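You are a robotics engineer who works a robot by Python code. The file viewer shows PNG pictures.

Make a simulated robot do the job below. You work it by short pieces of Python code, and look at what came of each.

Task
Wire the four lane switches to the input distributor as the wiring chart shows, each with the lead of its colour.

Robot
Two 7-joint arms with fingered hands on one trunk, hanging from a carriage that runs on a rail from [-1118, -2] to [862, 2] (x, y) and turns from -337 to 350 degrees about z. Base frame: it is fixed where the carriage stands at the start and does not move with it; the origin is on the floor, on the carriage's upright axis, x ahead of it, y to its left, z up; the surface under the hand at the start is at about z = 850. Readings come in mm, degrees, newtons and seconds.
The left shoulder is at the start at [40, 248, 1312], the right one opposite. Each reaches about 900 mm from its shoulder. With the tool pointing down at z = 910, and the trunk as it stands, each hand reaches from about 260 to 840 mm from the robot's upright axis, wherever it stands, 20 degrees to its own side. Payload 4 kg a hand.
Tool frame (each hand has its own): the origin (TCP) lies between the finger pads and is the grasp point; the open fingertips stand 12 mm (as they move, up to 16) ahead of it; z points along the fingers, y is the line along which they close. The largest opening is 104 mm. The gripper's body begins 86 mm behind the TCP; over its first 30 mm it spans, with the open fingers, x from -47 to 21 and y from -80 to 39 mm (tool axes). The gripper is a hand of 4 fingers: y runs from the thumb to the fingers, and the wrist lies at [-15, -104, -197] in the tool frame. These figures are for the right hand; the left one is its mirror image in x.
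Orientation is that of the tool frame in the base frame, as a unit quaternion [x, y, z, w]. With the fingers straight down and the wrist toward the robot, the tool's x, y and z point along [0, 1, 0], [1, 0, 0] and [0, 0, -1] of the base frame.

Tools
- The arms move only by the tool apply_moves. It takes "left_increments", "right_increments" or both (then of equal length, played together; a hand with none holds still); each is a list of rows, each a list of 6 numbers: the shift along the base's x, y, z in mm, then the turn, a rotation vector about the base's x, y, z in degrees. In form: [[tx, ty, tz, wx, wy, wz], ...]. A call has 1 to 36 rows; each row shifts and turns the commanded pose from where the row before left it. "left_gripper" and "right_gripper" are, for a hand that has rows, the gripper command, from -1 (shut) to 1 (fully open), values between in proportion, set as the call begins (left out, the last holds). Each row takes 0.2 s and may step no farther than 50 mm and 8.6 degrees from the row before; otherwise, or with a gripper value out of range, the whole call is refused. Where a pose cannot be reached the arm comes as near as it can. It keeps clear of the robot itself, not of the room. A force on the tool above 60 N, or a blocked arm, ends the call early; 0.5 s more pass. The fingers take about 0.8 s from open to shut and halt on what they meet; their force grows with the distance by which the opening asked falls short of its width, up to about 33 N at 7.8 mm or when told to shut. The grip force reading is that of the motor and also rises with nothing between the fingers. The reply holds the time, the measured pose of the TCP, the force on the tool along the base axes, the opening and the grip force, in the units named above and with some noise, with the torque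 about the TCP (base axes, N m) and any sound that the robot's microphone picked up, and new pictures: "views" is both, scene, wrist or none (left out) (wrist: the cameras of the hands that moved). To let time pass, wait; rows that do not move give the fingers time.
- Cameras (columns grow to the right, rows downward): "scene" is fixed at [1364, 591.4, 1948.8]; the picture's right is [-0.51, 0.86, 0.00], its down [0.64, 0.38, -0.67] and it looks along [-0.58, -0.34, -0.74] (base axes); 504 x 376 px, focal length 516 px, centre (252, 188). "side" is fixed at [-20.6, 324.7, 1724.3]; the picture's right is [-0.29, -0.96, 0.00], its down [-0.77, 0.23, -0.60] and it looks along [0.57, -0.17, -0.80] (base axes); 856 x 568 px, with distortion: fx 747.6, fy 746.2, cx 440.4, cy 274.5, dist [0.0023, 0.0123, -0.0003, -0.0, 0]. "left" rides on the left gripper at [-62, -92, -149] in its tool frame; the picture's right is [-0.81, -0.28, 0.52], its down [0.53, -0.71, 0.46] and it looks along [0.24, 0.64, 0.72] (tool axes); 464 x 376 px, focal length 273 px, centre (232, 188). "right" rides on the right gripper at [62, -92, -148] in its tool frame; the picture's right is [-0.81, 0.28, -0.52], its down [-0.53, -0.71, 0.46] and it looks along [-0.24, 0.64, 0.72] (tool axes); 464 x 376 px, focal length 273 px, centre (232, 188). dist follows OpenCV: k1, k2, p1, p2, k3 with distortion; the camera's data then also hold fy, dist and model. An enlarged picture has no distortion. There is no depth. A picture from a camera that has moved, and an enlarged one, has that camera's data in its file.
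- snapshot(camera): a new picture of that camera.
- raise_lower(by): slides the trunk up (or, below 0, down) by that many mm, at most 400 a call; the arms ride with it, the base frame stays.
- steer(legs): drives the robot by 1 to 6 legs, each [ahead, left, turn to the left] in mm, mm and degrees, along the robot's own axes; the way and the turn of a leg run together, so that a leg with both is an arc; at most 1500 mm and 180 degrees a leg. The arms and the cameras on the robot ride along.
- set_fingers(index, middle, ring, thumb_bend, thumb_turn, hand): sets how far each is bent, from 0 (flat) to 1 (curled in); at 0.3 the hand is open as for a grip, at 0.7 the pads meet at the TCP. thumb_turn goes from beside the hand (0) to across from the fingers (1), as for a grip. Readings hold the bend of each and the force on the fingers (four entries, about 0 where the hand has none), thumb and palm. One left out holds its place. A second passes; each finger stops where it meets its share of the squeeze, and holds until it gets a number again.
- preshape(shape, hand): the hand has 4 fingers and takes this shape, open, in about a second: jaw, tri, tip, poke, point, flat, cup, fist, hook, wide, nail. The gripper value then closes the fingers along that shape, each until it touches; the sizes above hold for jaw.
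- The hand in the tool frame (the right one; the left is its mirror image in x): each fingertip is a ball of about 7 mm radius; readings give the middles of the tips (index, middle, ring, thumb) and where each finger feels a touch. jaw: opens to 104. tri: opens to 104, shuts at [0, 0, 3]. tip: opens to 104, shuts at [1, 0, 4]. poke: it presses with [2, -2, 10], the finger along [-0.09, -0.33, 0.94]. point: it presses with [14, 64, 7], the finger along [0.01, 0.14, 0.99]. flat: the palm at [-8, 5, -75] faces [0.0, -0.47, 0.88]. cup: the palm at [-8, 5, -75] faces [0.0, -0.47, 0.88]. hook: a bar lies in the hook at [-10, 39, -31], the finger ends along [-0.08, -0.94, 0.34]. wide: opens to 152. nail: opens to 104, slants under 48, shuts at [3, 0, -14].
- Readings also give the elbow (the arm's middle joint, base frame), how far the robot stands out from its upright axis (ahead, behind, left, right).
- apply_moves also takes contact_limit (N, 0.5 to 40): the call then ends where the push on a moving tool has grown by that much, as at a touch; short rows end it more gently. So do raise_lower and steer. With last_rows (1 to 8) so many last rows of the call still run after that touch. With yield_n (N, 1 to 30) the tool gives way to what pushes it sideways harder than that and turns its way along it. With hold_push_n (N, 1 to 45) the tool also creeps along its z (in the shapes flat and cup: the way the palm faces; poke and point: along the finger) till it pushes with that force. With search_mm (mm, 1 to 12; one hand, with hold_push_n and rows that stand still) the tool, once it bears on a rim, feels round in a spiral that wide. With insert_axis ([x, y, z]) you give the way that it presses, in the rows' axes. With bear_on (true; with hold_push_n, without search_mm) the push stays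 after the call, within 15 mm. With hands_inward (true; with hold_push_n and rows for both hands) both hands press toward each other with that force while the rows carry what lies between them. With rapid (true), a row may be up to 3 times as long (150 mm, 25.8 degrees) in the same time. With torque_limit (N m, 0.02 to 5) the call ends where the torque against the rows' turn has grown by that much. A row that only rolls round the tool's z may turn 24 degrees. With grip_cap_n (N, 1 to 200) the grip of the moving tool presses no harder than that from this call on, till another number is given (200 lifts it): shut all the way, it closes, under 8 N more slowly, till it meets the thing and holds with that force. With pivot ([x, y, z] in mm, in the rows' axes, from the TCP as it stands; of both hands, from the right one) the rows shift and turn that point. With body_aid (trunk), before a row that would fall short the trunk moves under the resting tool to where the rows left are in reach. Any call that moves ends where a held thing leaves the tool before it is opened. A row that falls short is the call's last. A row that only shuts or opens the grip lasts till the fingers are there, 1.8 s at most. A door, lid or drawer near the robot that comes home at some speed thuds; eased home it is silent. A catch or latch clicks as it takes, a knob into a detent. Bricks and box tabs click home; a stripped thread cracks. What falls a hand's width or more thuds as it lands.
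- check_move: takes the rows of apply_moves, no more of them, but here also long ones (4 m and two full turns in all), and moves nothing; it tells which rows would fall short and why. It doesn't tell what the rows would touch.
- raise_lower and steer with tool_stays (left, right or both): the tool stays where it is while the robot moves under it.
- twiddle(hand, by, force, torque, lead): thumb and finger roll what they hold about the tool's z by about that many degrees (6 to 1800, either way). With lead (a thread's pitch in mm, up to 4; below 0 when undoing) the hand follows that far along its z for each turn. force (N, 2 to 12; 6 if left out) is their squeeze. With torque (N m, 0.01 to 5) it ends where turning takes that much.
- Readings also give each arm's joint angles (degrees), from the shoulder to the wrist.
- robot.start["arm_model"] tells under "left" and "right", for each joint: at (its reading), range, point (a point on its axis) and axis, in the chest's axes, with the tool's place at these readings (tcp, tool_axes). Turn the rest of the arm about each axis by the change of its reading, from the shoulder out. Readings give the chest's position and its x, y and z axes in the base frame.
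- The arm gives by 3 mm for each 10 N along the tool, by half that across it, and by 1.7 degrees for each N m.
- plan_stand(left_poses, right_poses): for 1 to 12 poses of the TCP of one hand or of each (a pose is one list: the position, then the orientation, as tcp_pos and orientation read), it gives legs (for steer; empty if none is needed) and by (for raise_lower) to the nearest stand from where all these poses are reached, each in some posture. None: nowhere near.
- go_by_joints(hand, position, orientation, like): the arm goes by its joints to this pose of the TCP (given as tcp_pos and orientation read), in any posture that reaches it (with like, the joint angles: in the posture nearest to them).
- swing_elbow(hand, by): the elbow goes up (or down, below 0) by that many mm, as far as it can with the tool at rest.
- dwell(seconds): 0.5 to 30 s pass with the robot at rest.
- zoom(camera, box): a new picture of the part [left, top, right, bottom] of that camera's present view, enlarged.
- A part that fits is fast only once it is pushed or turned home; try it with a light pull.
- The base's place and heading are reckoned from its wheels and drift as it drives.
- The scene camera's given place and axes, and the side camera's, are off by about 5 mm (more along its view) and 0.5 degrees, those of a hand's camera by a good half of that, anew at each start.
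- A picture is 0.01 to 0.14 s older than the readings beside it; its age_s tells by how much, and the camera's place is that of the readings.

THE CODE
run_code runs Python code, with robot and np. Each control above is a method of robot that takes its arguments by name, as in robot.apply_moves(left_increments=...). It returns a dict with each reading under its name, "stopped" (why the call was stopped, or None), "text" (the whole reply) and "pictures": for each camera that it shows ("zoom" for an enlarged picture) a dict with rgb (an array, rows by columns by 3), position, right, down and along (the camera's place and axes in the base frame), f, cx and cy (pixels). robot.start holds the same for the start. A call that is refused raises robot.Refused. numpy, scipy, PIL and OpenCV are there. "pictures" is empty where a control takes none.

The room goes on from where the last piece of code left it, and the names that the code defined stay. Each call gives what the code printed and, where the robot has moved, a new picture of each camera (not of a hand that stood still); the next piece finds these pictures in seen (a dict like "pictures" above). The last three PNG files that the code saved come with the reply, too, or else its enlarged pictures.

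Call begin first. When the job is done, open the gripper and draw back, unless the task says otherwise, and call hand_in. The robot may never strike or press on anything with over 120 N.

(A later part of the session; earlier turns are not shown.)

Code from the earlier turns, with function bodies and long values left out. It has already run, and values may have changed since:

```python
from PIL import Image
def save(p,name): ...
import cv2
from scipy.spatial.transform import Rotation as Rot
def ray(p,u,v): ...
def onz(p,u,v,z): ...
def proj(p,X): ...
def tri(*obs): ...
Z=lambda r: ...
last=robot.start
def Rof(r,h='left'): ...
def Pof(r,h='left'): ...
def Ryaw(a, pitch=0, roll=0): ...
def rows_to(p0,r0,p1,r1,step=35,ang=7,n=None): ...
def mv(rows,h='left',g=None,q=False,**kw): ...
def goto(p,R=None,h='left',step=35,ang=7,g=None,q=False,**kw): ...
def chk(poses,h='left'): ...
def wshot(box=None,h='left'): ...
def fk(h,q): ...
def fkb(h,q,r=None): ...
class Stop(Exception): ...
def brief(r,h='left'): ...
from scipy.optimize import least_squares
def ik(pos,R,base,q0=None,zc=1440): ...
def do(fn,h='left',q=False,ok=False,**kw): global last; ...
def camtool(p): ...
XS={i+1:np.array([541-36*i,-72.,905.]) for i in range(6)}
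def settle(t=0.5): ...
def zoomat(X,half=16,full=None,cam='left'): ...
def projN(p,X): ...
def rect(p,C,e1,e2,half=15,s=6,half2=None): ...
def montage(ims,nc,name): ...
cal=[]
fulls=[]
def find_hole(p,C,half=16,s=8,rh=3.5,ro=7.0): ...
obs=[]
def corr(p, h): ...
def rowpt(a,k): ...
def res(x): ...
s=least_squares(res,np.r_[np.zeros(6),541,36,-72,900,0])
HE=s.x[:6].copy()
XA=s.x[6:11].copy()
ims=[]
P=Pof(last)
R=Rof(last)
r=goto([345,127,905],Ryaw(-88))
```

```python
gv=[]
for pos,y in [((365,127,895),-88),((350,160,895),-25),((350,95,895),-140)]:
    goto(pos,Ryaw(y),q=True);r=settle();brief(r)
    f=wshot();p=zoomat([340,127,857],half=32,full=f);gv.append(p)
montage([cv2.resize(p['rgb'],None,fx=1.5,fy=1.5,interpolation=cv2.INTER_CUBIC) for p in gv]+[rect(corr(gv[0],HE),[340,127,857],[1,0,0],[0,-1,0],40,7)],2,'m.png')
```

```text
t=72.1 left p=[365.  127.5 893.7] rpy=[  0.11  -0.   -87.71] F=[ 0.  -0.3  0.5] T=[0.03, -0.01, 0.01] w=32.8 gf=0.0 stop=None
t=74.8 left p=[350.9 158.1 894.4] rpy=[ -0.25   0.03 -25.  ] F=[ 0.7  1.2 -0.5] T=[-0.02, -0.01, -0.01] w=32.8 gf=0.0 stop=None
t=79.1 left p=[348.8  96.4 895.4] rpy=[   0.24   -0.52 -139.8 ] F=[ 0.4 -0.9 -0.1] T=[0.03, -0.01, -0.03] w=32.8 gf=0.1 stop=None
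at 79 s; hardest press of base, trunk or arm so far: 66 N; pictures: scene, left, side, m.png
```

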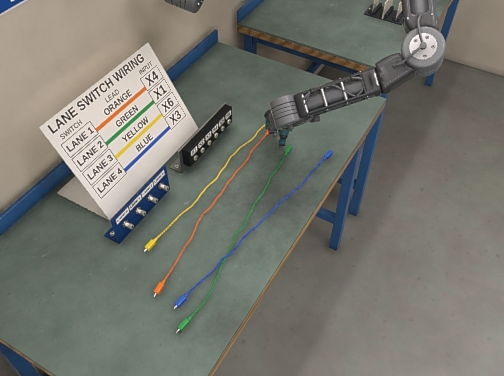

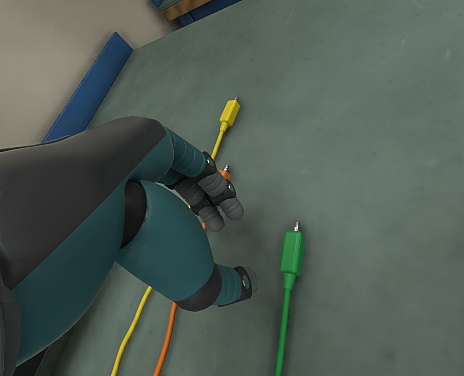

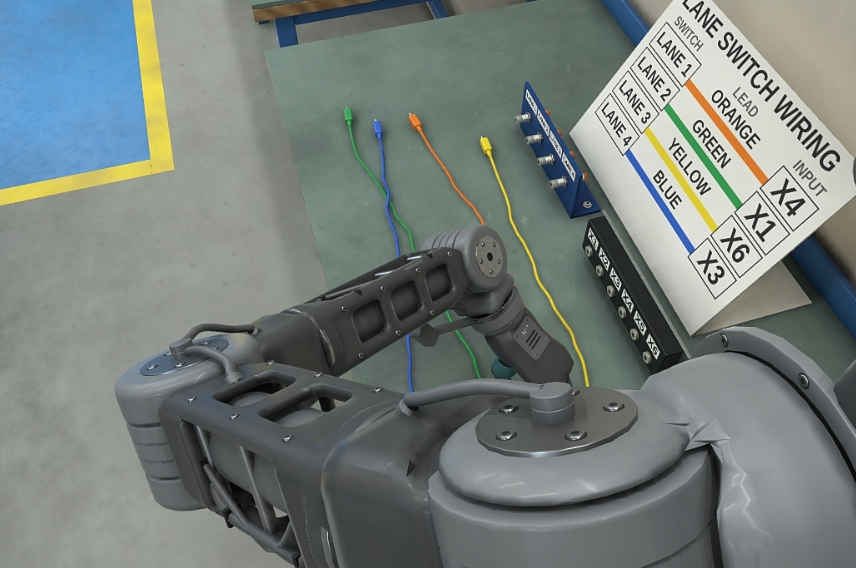

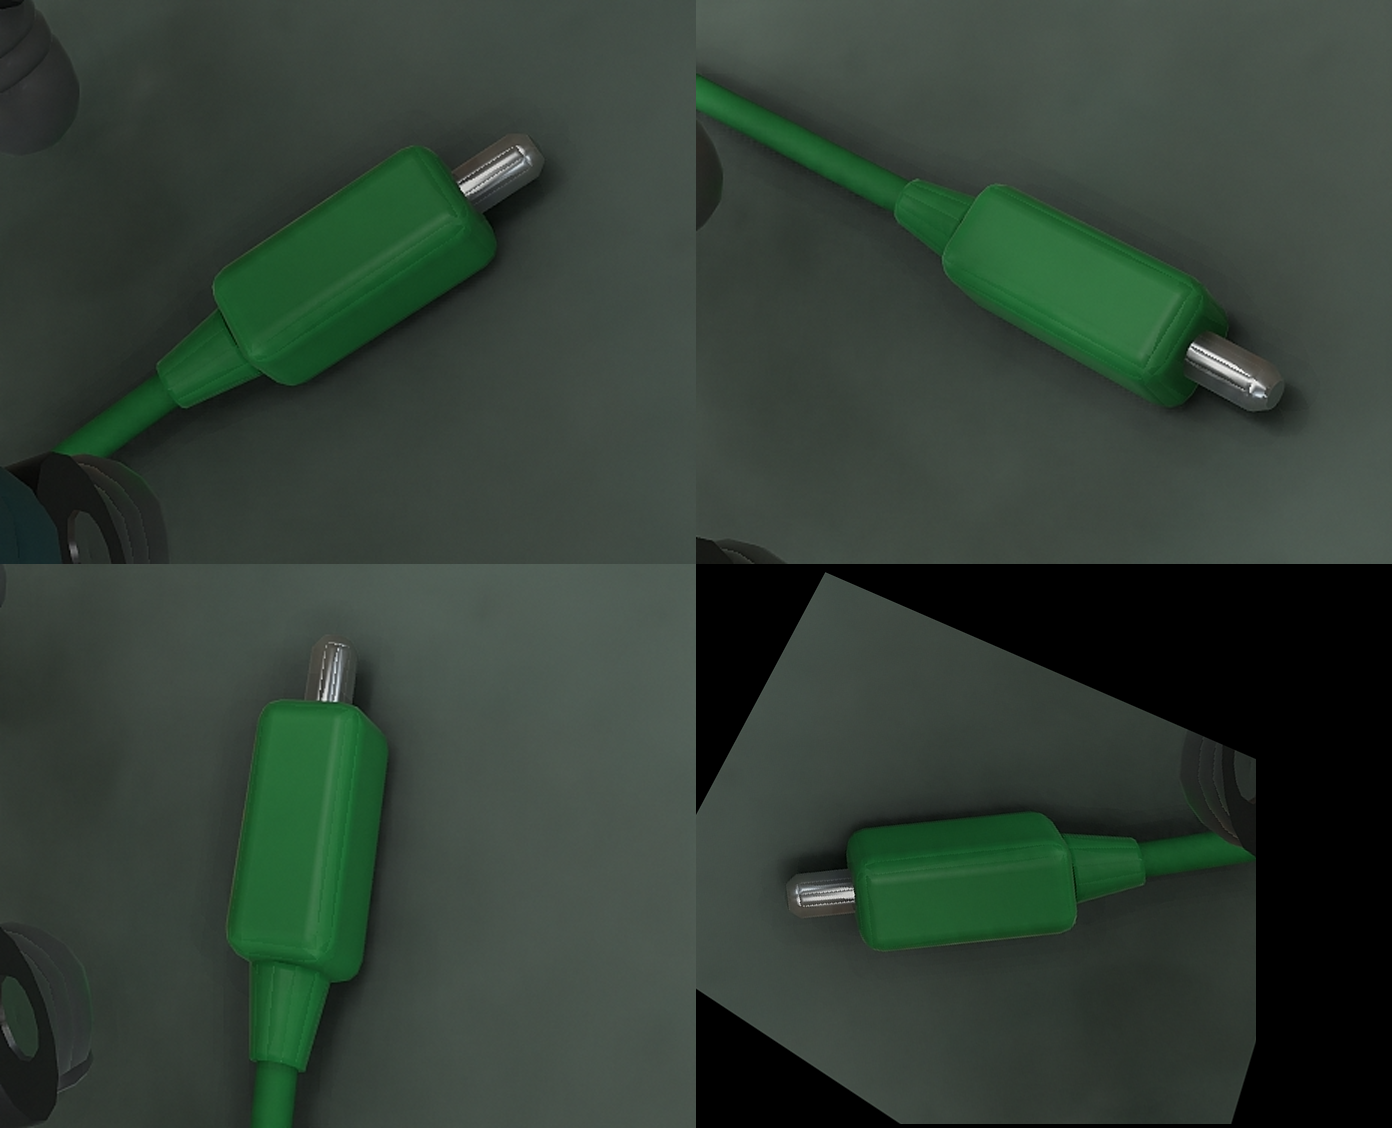

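```python
from scipy.spatial import ConvexHull
HUE={'g':(55,75),'b':(103,120),'o':(5,17),'y':(20,33)}
def cmask(rgb,c):
    hsv=cv2.cvtColor(cv2.GaussianBlur(rgb,(0,0),0.8),cv2.COLOR_RGB2HSV).astype(int)
    lo,hi=HUE[c]
    m=(hsv[...,0]>=lo)&(hsv[...,0]<=hi)&(hsv[...,1]>(120 if c in 'gb' else 140))&(hsv[...,2]>(45 if c=='g' else 60))
    m=cv2.morphologyEx(m.astype(np.uint8),cv2.MORPH_CLOSE,np.ones((5,5),np.uint8))
    return m
def contour(rgb,c):
    m=cmask(rgb,c);cs,_=cv2.findContours(m,cv2.RETR_EXTERNAL,cv2.CHAIN_APPROX_NONE)
    P=np.concatenate([k[:,0,:] for k in cs if len(k)>40]).astype(float)+0.5
    H,W=m.shape;P=P[(P[:,0]>2)&(P[:,0]<W-2)&(P[:,1]>2)&(P[:,1]<H-2)]
    return P[::2]
_u=np.array([[np.cos(a)*np.cos(b),np.sin(a)*np.cos(b),np.sin(b)] for a in np.linspace(0,np.pi/2,4) for b in np.linspace(0,np.pi/2,4)])
_sg=np.array([[a,b,c] for a in(-1,1) for b in(-1,1) for c in(-1,1)])
_th=np.linspace(0,2*np.pi,20,endpoint=False)
def circ(x,r): return np.c_[np.full(20,x),r*np.cos(_th),r*np.sin(_th)]
def parts(D):
    L,W,H,r,lb,r1,r2=D
    body=(_sg[:,None,:]*(np.array([L/2-r,W/2-r,H/2-r])+r*_u)[None]).reshape(-1,3)
    return body,np.r_[circ(-L/2,r1),circ(-L/2-lb,r2)],np.r_[circ(L/2,3),circ(L/2+8.5,3),circ(L/2+10,1.7)]
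def sdh(uv,P):
    e=ConvexHull(uv).equations;return (P@e[:,:2].T+e[:,2]).max(1)
def silres(p,P,c,R,D):
    b,bo,_=parts(D);sc=((c-p['position'])@p['along'])/p['f']
    return (np.minimum(sdh(projN(p,R.apply(b)+c),P),sdh(projN(p,R.apply(bo)+c),P))+0.5)*sc
def draw(p,c,R,D,P=None,k=1.5):
    im=cv2.resize(p['rgb'],None,fx=k,fy=k,interpolation=cv2.INTER_CUBIC)
    for pt in parts(D):
        uv=projN(p,R.apply(pt)+c)*k-0.5;h=uv[ConvexHull(uv).vertices]
        cv2.polylines(im,[np.round(h*16).astype(np.int32)],True,(255,0,255),1,cv2.LINE_AA,4)
    if P is not None:
        for q in P[::2]: cv2.circle(im,(int(q[0]*k),int(q[1]*k)),1,(255,255,255),-1)
    return im
Rz=lambda a:Rot.from_euler('z',a,degrees=True)
D0=np.array([30,13,13,2.2,11,4.5,3.0])
pv=[corr(p,HE) for p in gv];Ps=[contour(p['rgb'],'g') for p in pv]
def f(x):
    out=[silres(p,P,x[:3]+x[11+3*i:14+3*i],Rz(x[3]),x[4:11]) for i,(p,P) in enumerate(zip(pv,Ps))]
    return np.r_[np.concatenate(out),x[11:]*0.2]
x=np.r_[337,127,857,185,D0,np.zeros(9)]
for fs in(2,0.5,0.15):
    x=least_squares(f,x,loss='cauchy',f_scale=fs,diff_step=None,x_scale=1).x
print(x[:4],x[4:11],x[11:])
montage([draw(p,x[:3]+x[11+3*i:14+3*i],Rz(x[3]),x[4:11]) for i,p in enumerate(pv)],2,'m.png')
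```

```text
[ 296.13  205.15 1042.78  185.76] [  0.03  -0.     0.03  -0.   366.27  -0.   -26.69] [  0.03   9.46   0.16 -55.16 -64.71  -0.21  78.73  -0.56   0.05]
at 79 s; hardest press of base, trunk or arm so far: 66 N; pictures: m.png
```

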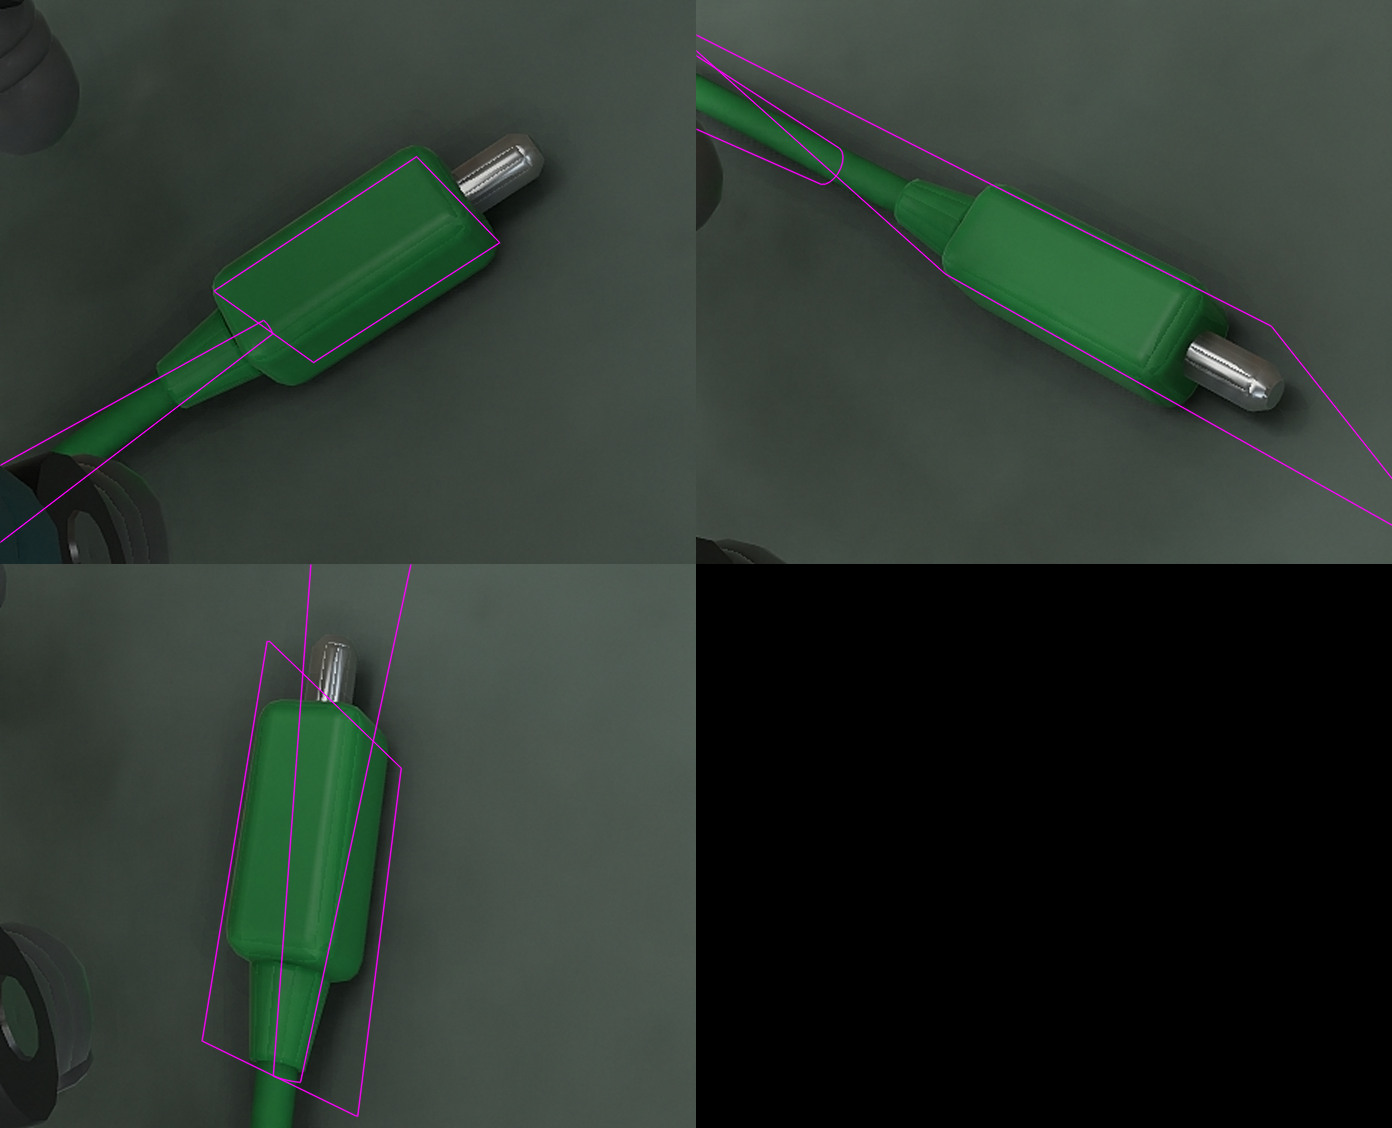

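```python
def silres(p,P,c,R,D,sc=None):
    b,bo,_=parts(D);sc=p.get('mmpx',0.17)
    return (np.minimum(sdh(projN(p,R.apply(b)+c),P),sdh(projN(p,R.apply(bo)+c),P))+0.5)*sc
x=np.r_[337,127,857,185,D0,np.zeros(9)]
PA=[contour(p['rgb'],'g') for p in pv]
for gate,pr in((4,30),(2,10),(0.8,2),(0.5,2)):
    Ps=[P[np.abs(silres(p,P,x[:3]+x[11+3*i:14+3*i],Rz(x[3]),x[4:11]))<gate] for i,(p,P) in enumerate(zip(pv,PA))]
    def f(x):
        out=[silres(p,P,x[:3]+x[11+3*i:14+3*i],Rz(x[3]),x[4:11]) for i,(p,P) in enumerate(zip(pv,Ps))]
        r=np.concatenate(out);k=gate/3
        return np.r_[r/np.sqrt(1+np.abs(r)/k),x[11:]*0.5,(x[4:11]-D0)*pr*0.3]
    x=least_squares(f,x).x
    print(x[:4],x[4:11],x[11:],[len(P) for P in Ps],np.std(f(x)[:-16]))
montage([draw(p,x[:3]+x[11+3*i:14+3*i],Rz(x[3]),x[4:11]) for i,p in enumerate(pv)],2,'m.png')
```

```text
[338.69 124.11 858.78 187.88] [29.99 12.98 12.99  2.2  11.11  4.39  2.85] [-1.26 -1.34  0.74  2.08 -1.53 -2.93 -0.83  2.88  2.19] [132, 157, 121] 0.7634005321802929
[337.88 122.91 859.16 186.08] [29.89 12.73 12.73  2.57 11.54  4.38  2.7 ] [-0.59  0.27  0.17  1.39  0.08 -1.23 -0.8  -0.35  1.06] [261, 265, 74] 0.2873535108644829
[337.16 123.27 860.44 186.09] [29.62 12.58 12.77  2.63 12.09  4.48  2.38] [-0.24  0.53  0.14  0.32 -0.15 -0.5  -0.08 -0.38  0.36] [255, 217, 294] 0.10492365786235454
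[337.05 123.09 860.01 186.08] [29.74 12.57 12.97  2.68 11.92  4.46  2.51] [-0.01  0.46  0.06  0.09 -0.04 -0.33 -0.07 -0.43  0.26] [255, 218, 292] 0.07905601286593733
at 79 s; hardest press of base, trunk or arm so far: 66 N; pictures: m.png
```

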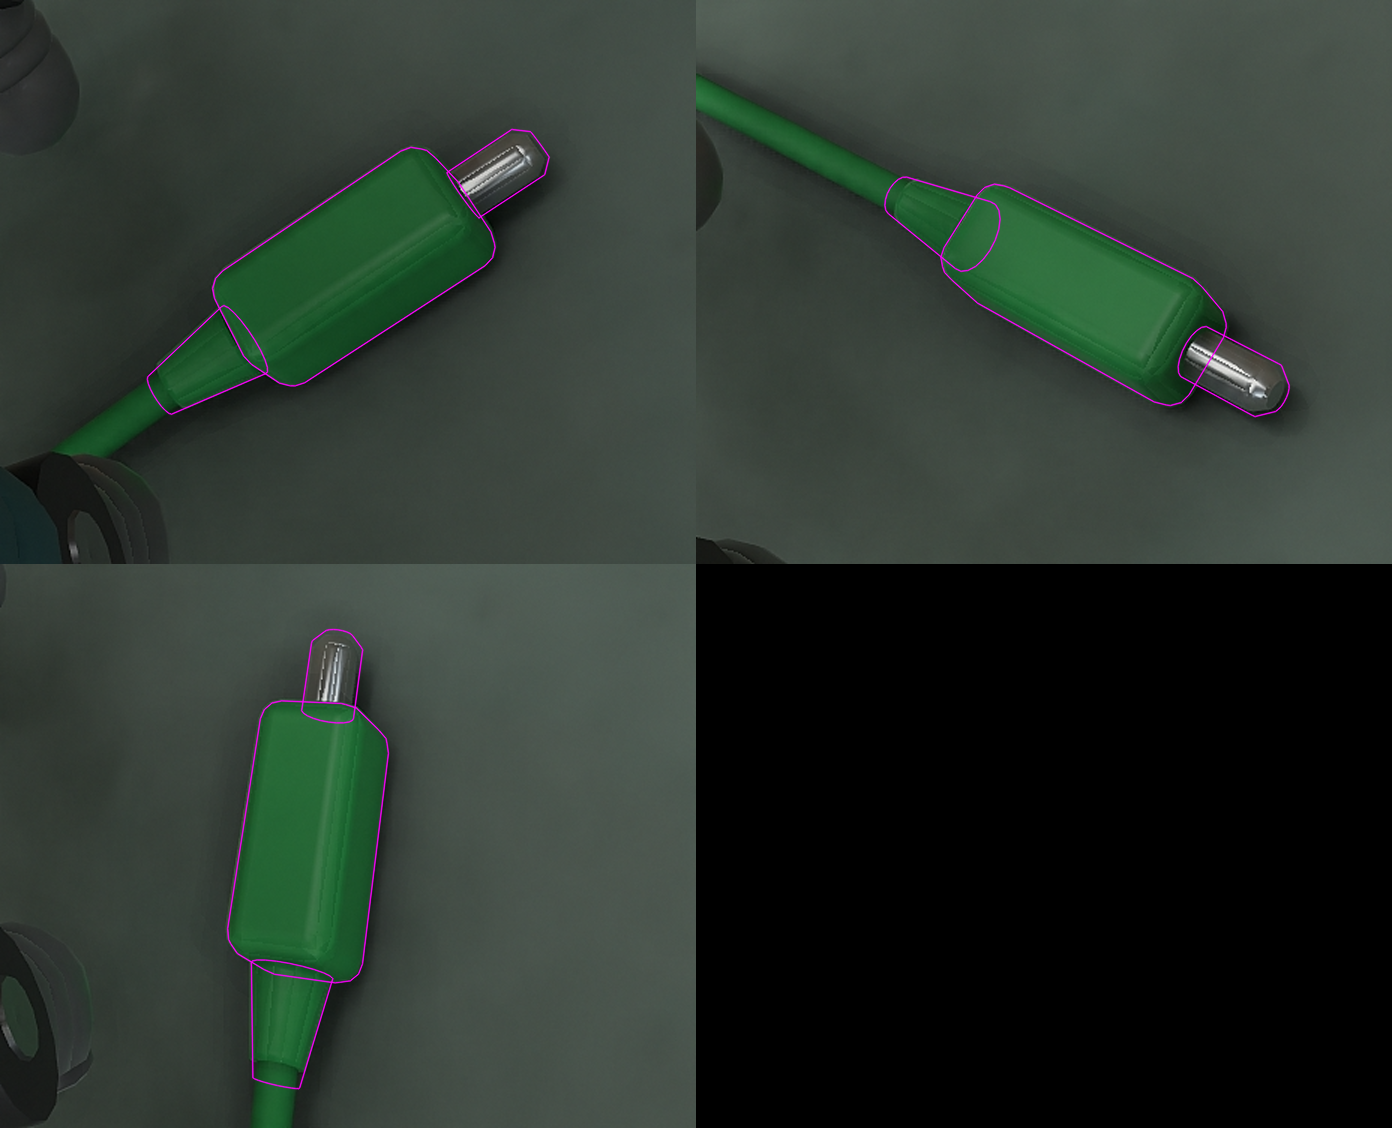

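```python
DP=np.array([29.8,12.7,12.9,2.65,10,4.45,2.9])
def parts(D):
    L,W,H,r,lb,r1,r2=D
    body=(_sg[:,None,:]*(np.array([L/2-r,W/2-r,H/2-r])+r*_u)[None]).reshape(-1,3)
    return body,np.r_[circ(-L/2,r1),circ(-L/2-lb,r2)],np.r_[circ(L/2,2.7),circ(L/2+8.2,2.7),circ(L/2+9.6,1.6)]
def exact(p,R,tol=0.5,n=3,**kw):
    for i in range(n):
        goto(p,R,q=True,**kw);settle()
        if np.linalg.norm(Pof(last)-p)<tol and (Rof(last)*R.inv()).magnitude()<np.radians(0.35): break
    brief(last)
def fit_table(p,c,c0,a0,z):
    # plug lying flat at height z: fit x,y,yaw
    PA=contour(p['rgb'],c);x=np.array([c0[0],c0[1],a0],float)
    p['mmpx']=((np.array([c0[0],c0[1],z])-p['position'])@p['along'])/p['f']
    for gate in(6,4,2.5,1.5,0.8,0.5):
        P=PA[np.abs(silres(p,PA,np.r_[x[:2],z],Rz(x[2]),DP))<gate]
        def f(x):
            r=silres(p,P,np.r_[x[:2],z],Rz(x[2]),DP);return r/np.sqrt(1+np.abs(r)/(gate/3))
        x=least_squares(f,x).x
    return np.r_[x[:2],z],x[2],len(P),np.std(f(x))
pc,pa=x[:3].copy(),x[3]
u=Rz(pa).apply([1,0,0]);tg=pc-2*u
mv([[0]*6]*3,g=-0.42,q=True)
exact(np.r_[tg[:2],880],Ryaw(pa-270))
p=corr(zoomat(pc,half=36,full=wshot()),HE)
c,a,n,e=fit_table(p,'g',pc,pa,860.0);print(c,a,n,e)
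Image.fromarray(draw(p,c,Rz(a),DP,k=2)).save('m.png')
print(Rof(last).inv().apply(c-Pof(last)),last['left_fingertips'])
```

```text
t=84.6 left p=[339.2 123.6 880.8] rpy=[ -0.13  -0.22 -83.93] F=[-0.4  0.1 -0.1] T=[0.0, 0.02, -0.02] w=30.9 gf=0.0 stop=None
[337.32 122.81 860.  ] 185.98291169260486 146 0.06346556892723403
[-1.91  0.51 20.81] [[-8.3, 22.0, 4.1], [9.0, 21.8, 3.8], [24.6, -6.8, -56.1], [-0.7, -23.5, 2.9]]
at 85 s; hardest press of base, trunk or arm so far: 66 N; pictures: scene, left, side, m.png
```

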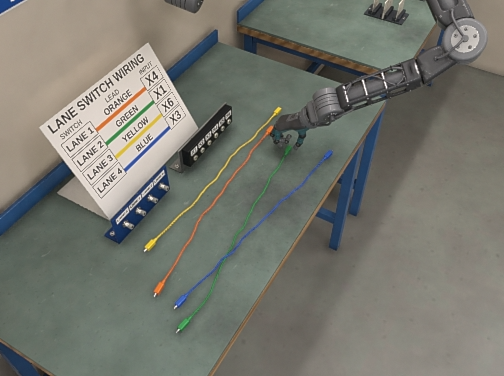

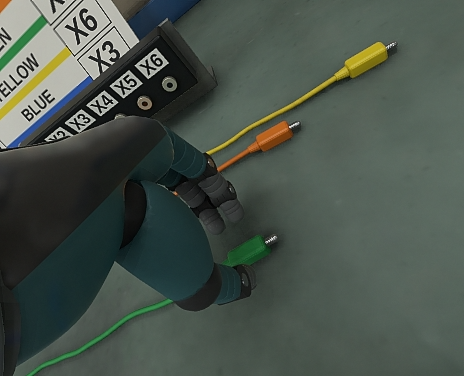

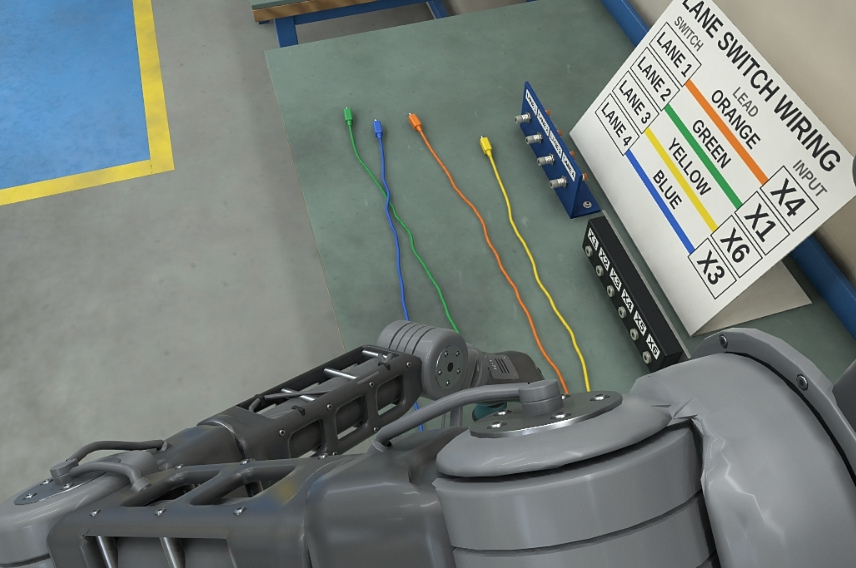

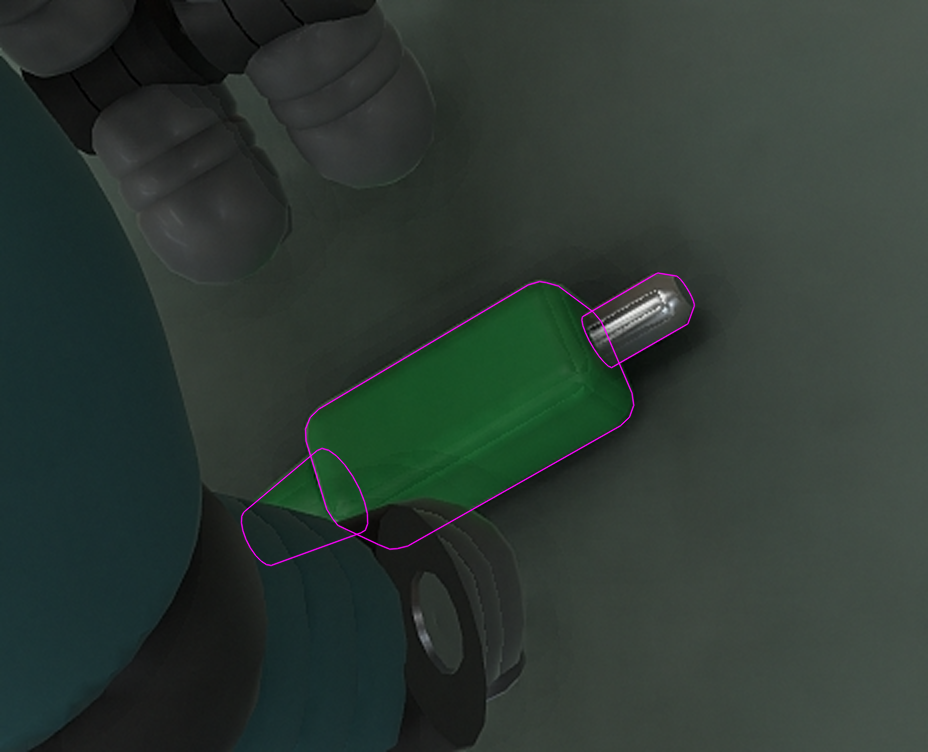

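```python
r=mv([[0,0,-4,0,0,0]]*3)
r=mv([[0,0,-1,0,0,0]]*14,contact_limit=4)
print(r['left_finger forces'],r['left_fingertips'])
r=settle(0.8);brief(r);print(r['left_finger forces'])
```

```text
t=85.4 left p=[339.9 122.1 868.3] rpy=[ -0.23  -0.1  -84.04] F=[ 0.7 -0.8  0.5] T=[0.0, 0.0, 0.0] w=30.9 gf=0.0 stop=None
t=88.0 left p=[340.  123.8 863.6] rpy=[ -0.23  -0.1  -83.93] F=[-0.2  0.7  3. ] T=[0.1, 0.02, 0.02] w=28.7 gf=0.0 stop=stopped in row 10 (left hand): the force on the tool changed by as much as was asked; the commanded pose now lies on the row's line, as far along as the tool got
   >> stopped in row 10 (left hand): the force on the tool changed by as much as was asked; the commanded pose now lies on the row's line, as far along as the tool got
[0.0, 0.1, 0.1, 0.1, 3.1, 0.0] [[-8.3, 22.0, 4.1], [8.7, 23.2, 3.7], [24.6, -6.8, -56.1], [-0.2, -22.8, 4.0]]
t=88.8 left p=[339.7 124.5 861.6] rpy=[ -0.12  -0.11 -83.93] F=[0.2 0.3 1.4] T=[0.02, 0.03, -0.01] w=32.2 gf=0.1 stop=None
[0.2, 0.0, 0.0, 0.1, 0.5, 0.1]
at 89 s; hardest press of base, trunk or arm so far: 66 N; pictures: scene, left, side
```

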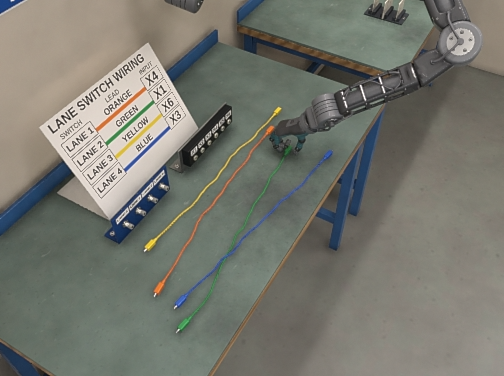

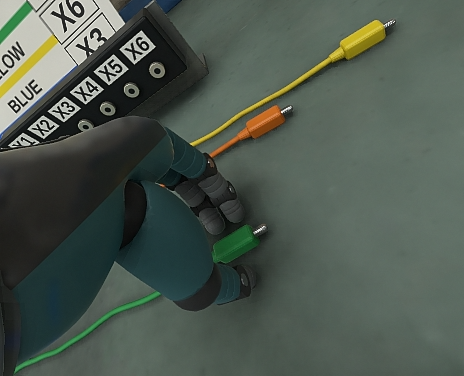

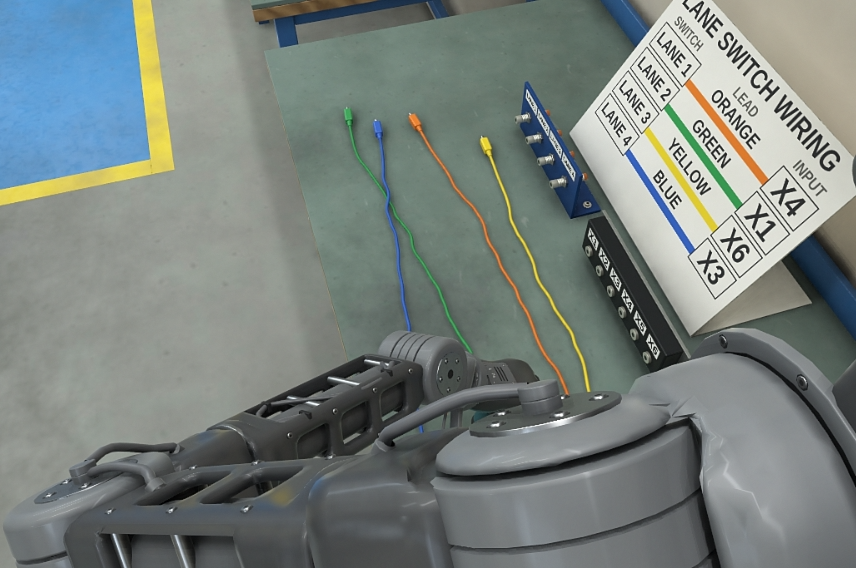

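```python
r=mv([[0,0,0.5,0,0,0]]+[[0]*6]*5,g=-1)
print(r['left_finger forces'],r['left_fingertips'])
r=mv([[0,0,6,0,0,0]]*4+[[0]*6]*2)
print(r['left_finger forces'],r['left_fingertips'])
def toolview():
    # zoom of the pinch, camera given in the tool frame (fixed nominal mount + correction)
    r=robot.zoom(camera='left',box=[185,185,305,282]);p=dict(r['pictures']['zoom'])
    p['tcp']=Pof(last);p['R']=Rof(last);p=corr(p,HE);Ri=p['R'].inv()
    q=dict(p);q['position']=Ri.apply(p['position']-p['tcp'])
    for n in('right','down','along'): q[n]=Ri.apply(p[n])
    return q,p
# mean mount in tool frame from all views so far
allv=fulls+gv
CT=np.mean([camtool(corr(v,HE))[0] for v in allv],0)
AX={n:np.mean([v['R'].inv().apply(corr(v,HE)[n]) for v in allv],0) for n in('right','down','along')}
print(CT,np.std([camtool(corr(v,HE))[0] for v in allv],0))
RP=Rot.from_matrix(np.array([[-1,0,0],[0,1,0],[0,0,-1]],float).T)
def inhand(c,show=True,x0=None,fixy=True):
    q,p=toolview();q['position']=CT;q.update(AX);q['mmpx']=185/q['f']
    PA=contour(q['rgb'],c)
    ft=np.array(last['left_fingertips']);ym=((ft[0,1]+ft[1,1])/2+ft[3,1])/2
    x=np.array([-2,ym,4,0,0,0.]) if x0 is None else x0
    pose=lambda x:(x[:3],Rot.from_rotvec(x[3:6],degrees=True)*RP)
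    for gate in(5,3,2,1.2,0.7,0.4):
        P=PA[np.abs(silres(q,PA,*pose(x),DP))<gate]
        def f(x):
            r=silres(q,P,*pose(x),DP)
            return np.r_[r/np.sqrt(1+np.abs(r)/(gate/3)),(x[1]-ym)*(3 if fixy else 0.01),x[3]*0.3,x[4]*0.02,x[5]*0.2]
        x=least_squares(f,x).x
    c_,R_=pose(x);tip=c_+R_.apply([DP[0]/2+9.6,0,0])
    print('inhand c',x[:3],'rot',x[3:],'tip',tip,'n',len(P),'rms',round(np.std(f(x)[:-4]),3),'ym',round(ym,2))
    im=draw(q,c_,R_,DP,P,k=1.8)
    if show: Image.fromarray(im).save('h.png')
    return c_,R_,tip
ih=inhand('g');ih2=inhand('g',False,fixy=False)
```

```text
t=90.5 left p=[339.7 124.2 861.9] rpy=[ -0.12  -0.11 -83.93] F=[-0.1 -0.2  0.6] T=[0.02, -0.03, -0.03] w=6.5 gf=32.5 stop=None
[14.1, 15.5, 0.1, 0.1, 29.7, 0.0] [[-9.0, 8.5, 3.8], [7.9, 8.8, 2.6], [25.1, -6.5, -61.1], [0.1, -12.8, 1.5]]
t=91.8 left p=[339.3 123.6 887.2] rpy=[ -0.13  -0.22 -84.04] F=[ 0.5 -0.4 -0.4] T=[-0.02, 0.02, 0.0] w=6.2 gf=32.6 stop=None
[14.5, 15.2, 0.0, 0.1, 29.8, 0.0] [[-6.8, 9.3, 4.7], [7.4, 7.9, 3.0], [24.5, -5.1, -65.1], [0.1, -12.8, 1.5]]
[ -64.45  -89.9  -149.07] [0.88 1.05 0.92]
inhand c [-0.98 -2.09  2.48] rot [-0.1  -1.5  -1.19] tip [-25.47  -1.58   1.84] n 118 rms 0.089 ym -2.1
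inhand c [-0.32 -0.9   4.57] rot [ 0.13 -0.97 -1.33] tip [-24.81  -0.34   4.15] n 118 rms 0.09 ym -2.1
at 92 s; hardest press of base, trunk or arm so far: 66 N; pictures: scene, left, side, h.png
```

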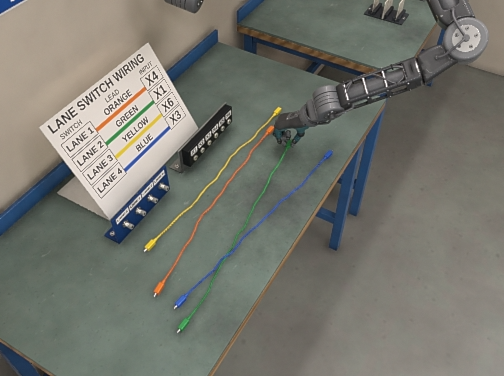

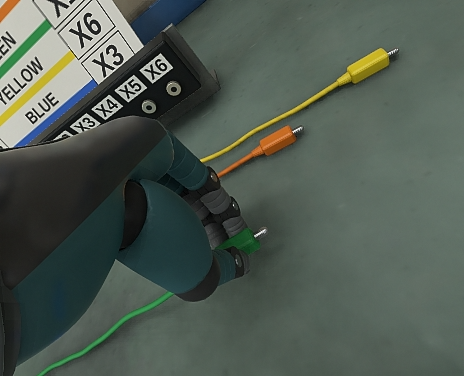

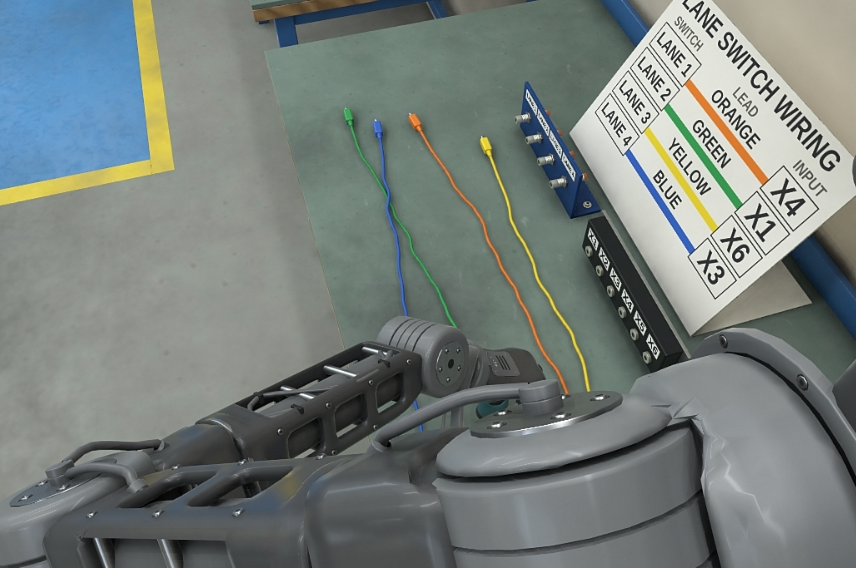

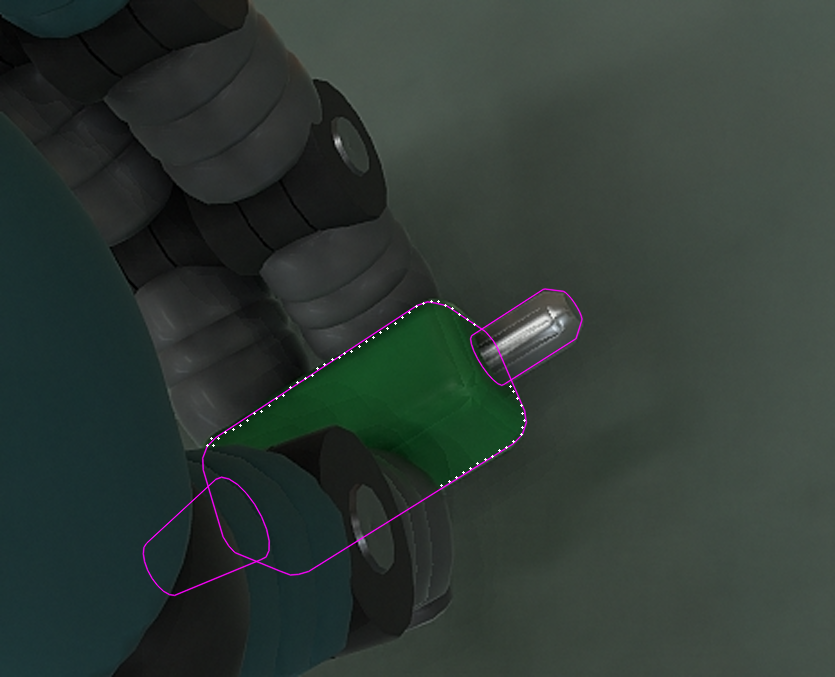

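```python
def tipat(X,R,tip): return np.array(X,float)-R.apply(tip)
goto(Pof(last)+[20,0,45],q=True)
goto([450,90,935],Ryaw(-45),step=25,ang=5,q=True)
S=rowpt(XA,1)
r=goto(tipat(S+[0,55,0],Ryaw(0),ih[2]),Ryaw(0),step=25,ang=5)
r=settle();brief(r);print(r['left_joint angles'],r['left_elbow'],r['right_elbow'])
ih=inhand('g')
def sockdraw(p,S,r=7.75,L=5,k=2):
    im=cv2.resize(p['rgb'],None,fx=k,fy=k,interpolation=cv2.INTER_CUBIC)
    th=np.linspace(0,2*np.pi,40)
    for rr,dy in((r,0),(3.4,0),(r,-L)):
        uv=projN(p,S+np.c_[rr*np.cos(th),np.full(40,dy),rr*np.sin(th)])*k-0.5
        cv2.polylines(im,[np.round(uv*16).astype(np.int32)],True,(255,0,255),1,cv2.LINE_AA,4)
    return im
p=corr(zoomat(S,half=22,full=wshot()),HE)
Image.fromarray(sockdraw(p,S)).save('m.png')
```

```text
t=97.0 left p=[544.   10.4 906.1] rpy=[-0.08  0.08  0.24] F=[ 0.2 -0.5 -0.8] T=[-0.01, 0.0, 0.01] w=6.3 gf=33.4 stop=None
t=97.5 left p=[543.1   9.6 906.7] rpy=[-0.08  0.08 -0.08] F=[-0.2 -0.4 -1.1] T=[-0.04, -0.04, 0.01] w=6.3 gf=33.1 stop=None
[26.0, 11.0, -55.1, 78.4, -3.4, -63.6, 58.2] [204.3, 279.8, 1152.1] [302.4, -234.3, 1254.0]
inhand c [ 0.07 -2.25  2.31] rot [-0.51  3.58 -1.5 ] tip [-24.38  -1.61   3.84] n 131 rms 0.13 ym -2.27
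at 97 s; hardest press of base, trunk or arm so far: 66 N; pictures: scene, left, side, h.png, m.png
```

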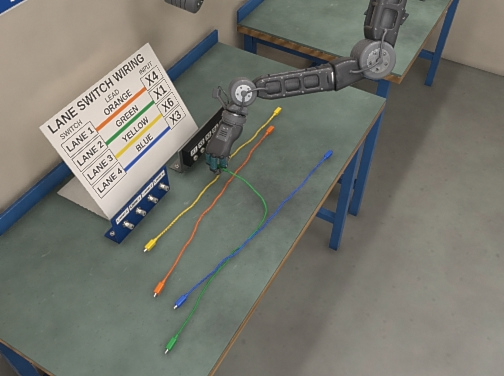

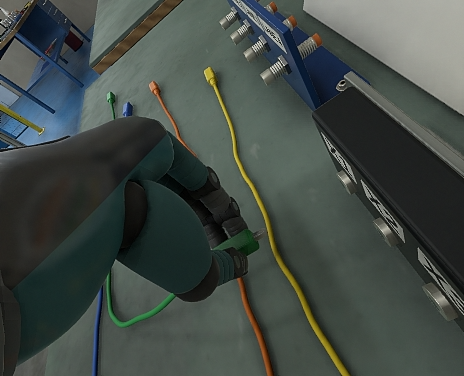

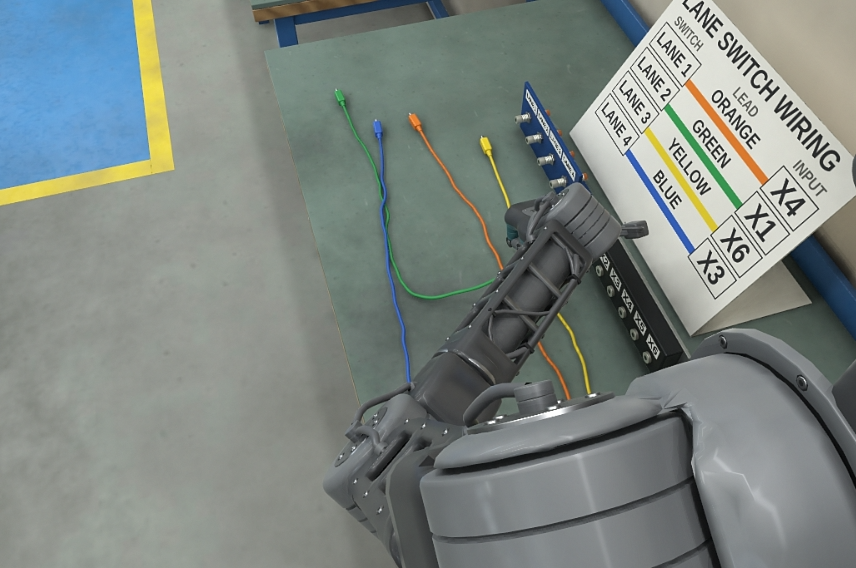

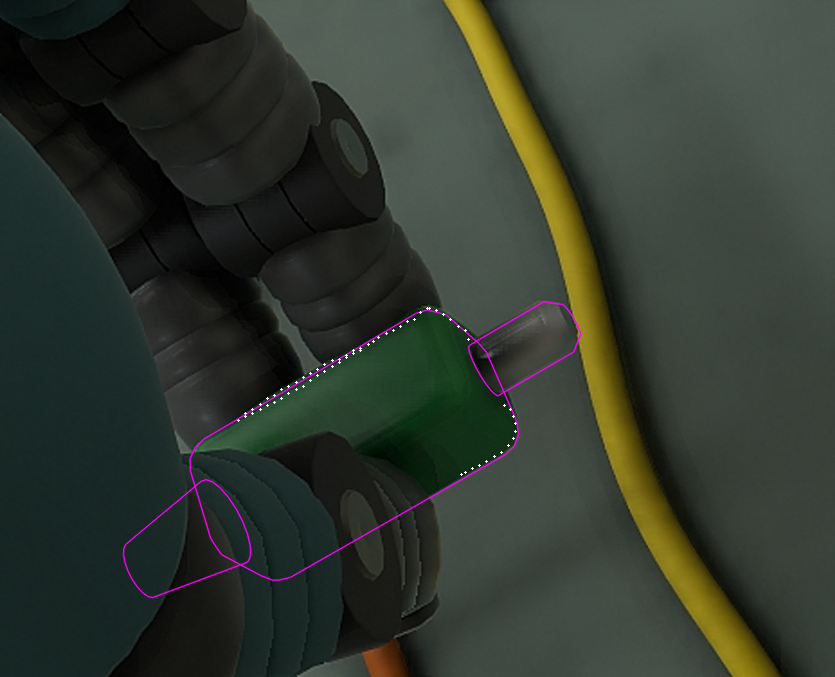

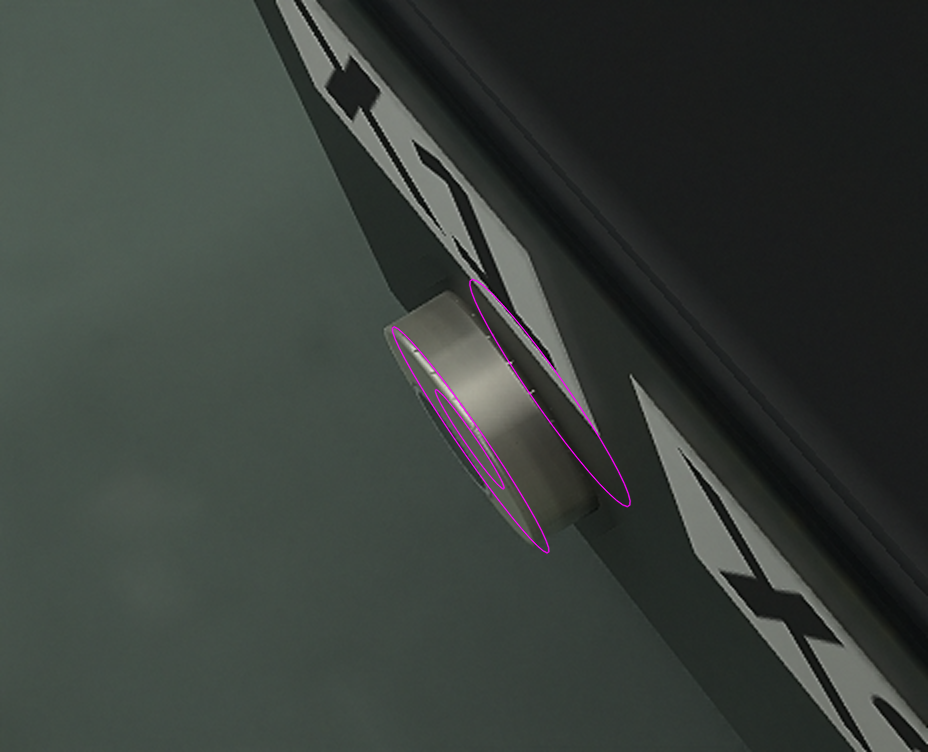

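```python
def cmask(rgb,c):
    hsv=cv2.cvtColor(cv2.GaussianBlur(rgb,(0,0),0.8),cv2.COLOR_RGB2HSV).astype(int)
    lo,hi=HUE[c]
    m=(hsv[...,0]>=lo)&(hsv[...,0]<=hi)&(hsv[...,1]>{'g':88,'b':90,'o':120,'y':120}[c])&(hsv[...,2]>(35 if c=='g' else 50))
    m=cv2.morphologyEx(m.astype(np.uint8),cv2.MORPH_CLOSE,np.ones((5,5),np.uint8))
    return m
def viaTCP(p):
    # camera placed from the TCP reading and the mean mount
    q=dict(p);q['position']=p['tcp']+p['R'].apply(CT)
    for n in AX: q[n]=p['R'].apply(AX[n])
    return q
print('socket by camera pose',onz(p,452/2,440/2,903.9),'by tcp',onz(viaTCP(p),452/2,440/2,903.9))
ih=inhand('g',False)
S=np.array([541.3,-68.4,903.9])
exact(tipat(S+[0,5,0],Ryaw(0),ih[2]),Ryaw(0),step=12)
ih=inhand('g')
print('tip',Pof(last)+Rof(last).apply(ih[2]))
f=robot.snapshot(camera='scene')['pictures']['scene']
a=robot.zoom(camera='scene',box=[180,135,243,182])
Image.fromarray(cv2.resize(Z(a)['rgb'],None,fx=2,fy=2,interpolation=cv2.INTER_CUBIC)).save('m.png')
```

```text
socket by camera pose [541.51 -68.4  903.9 ] by tcp [541.49 -69.32 903.9 ]
inhand c [-0.31 -2.27  1.82] rot [0.19 0.76 0.02] tip [-24.81  -2.28   2.15] n 122 rms 0.081 ym -2.27
t=101.7 left p=[543.2 -39.3 906.7] rpy=[-0.24  0.08 -0.  ] F=[ 0.  -0.2 -0.6] T=[0.01, 0.01, -0.01] w=6.0 gf=32.8 stop=None
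inhand c [-2.11 -1.17  0.9 ] rot [ -0.07 -14.28  -0.74] tip [-25.85  -0.86  -5.14] n 68 rms 0.095 ym -1.17
tip [542.35 -65.13 911.95]
at 102 s; hardest press of base, trunk or arm so far: 66 N; pictures: scene, left, side, h.png, m.png
```

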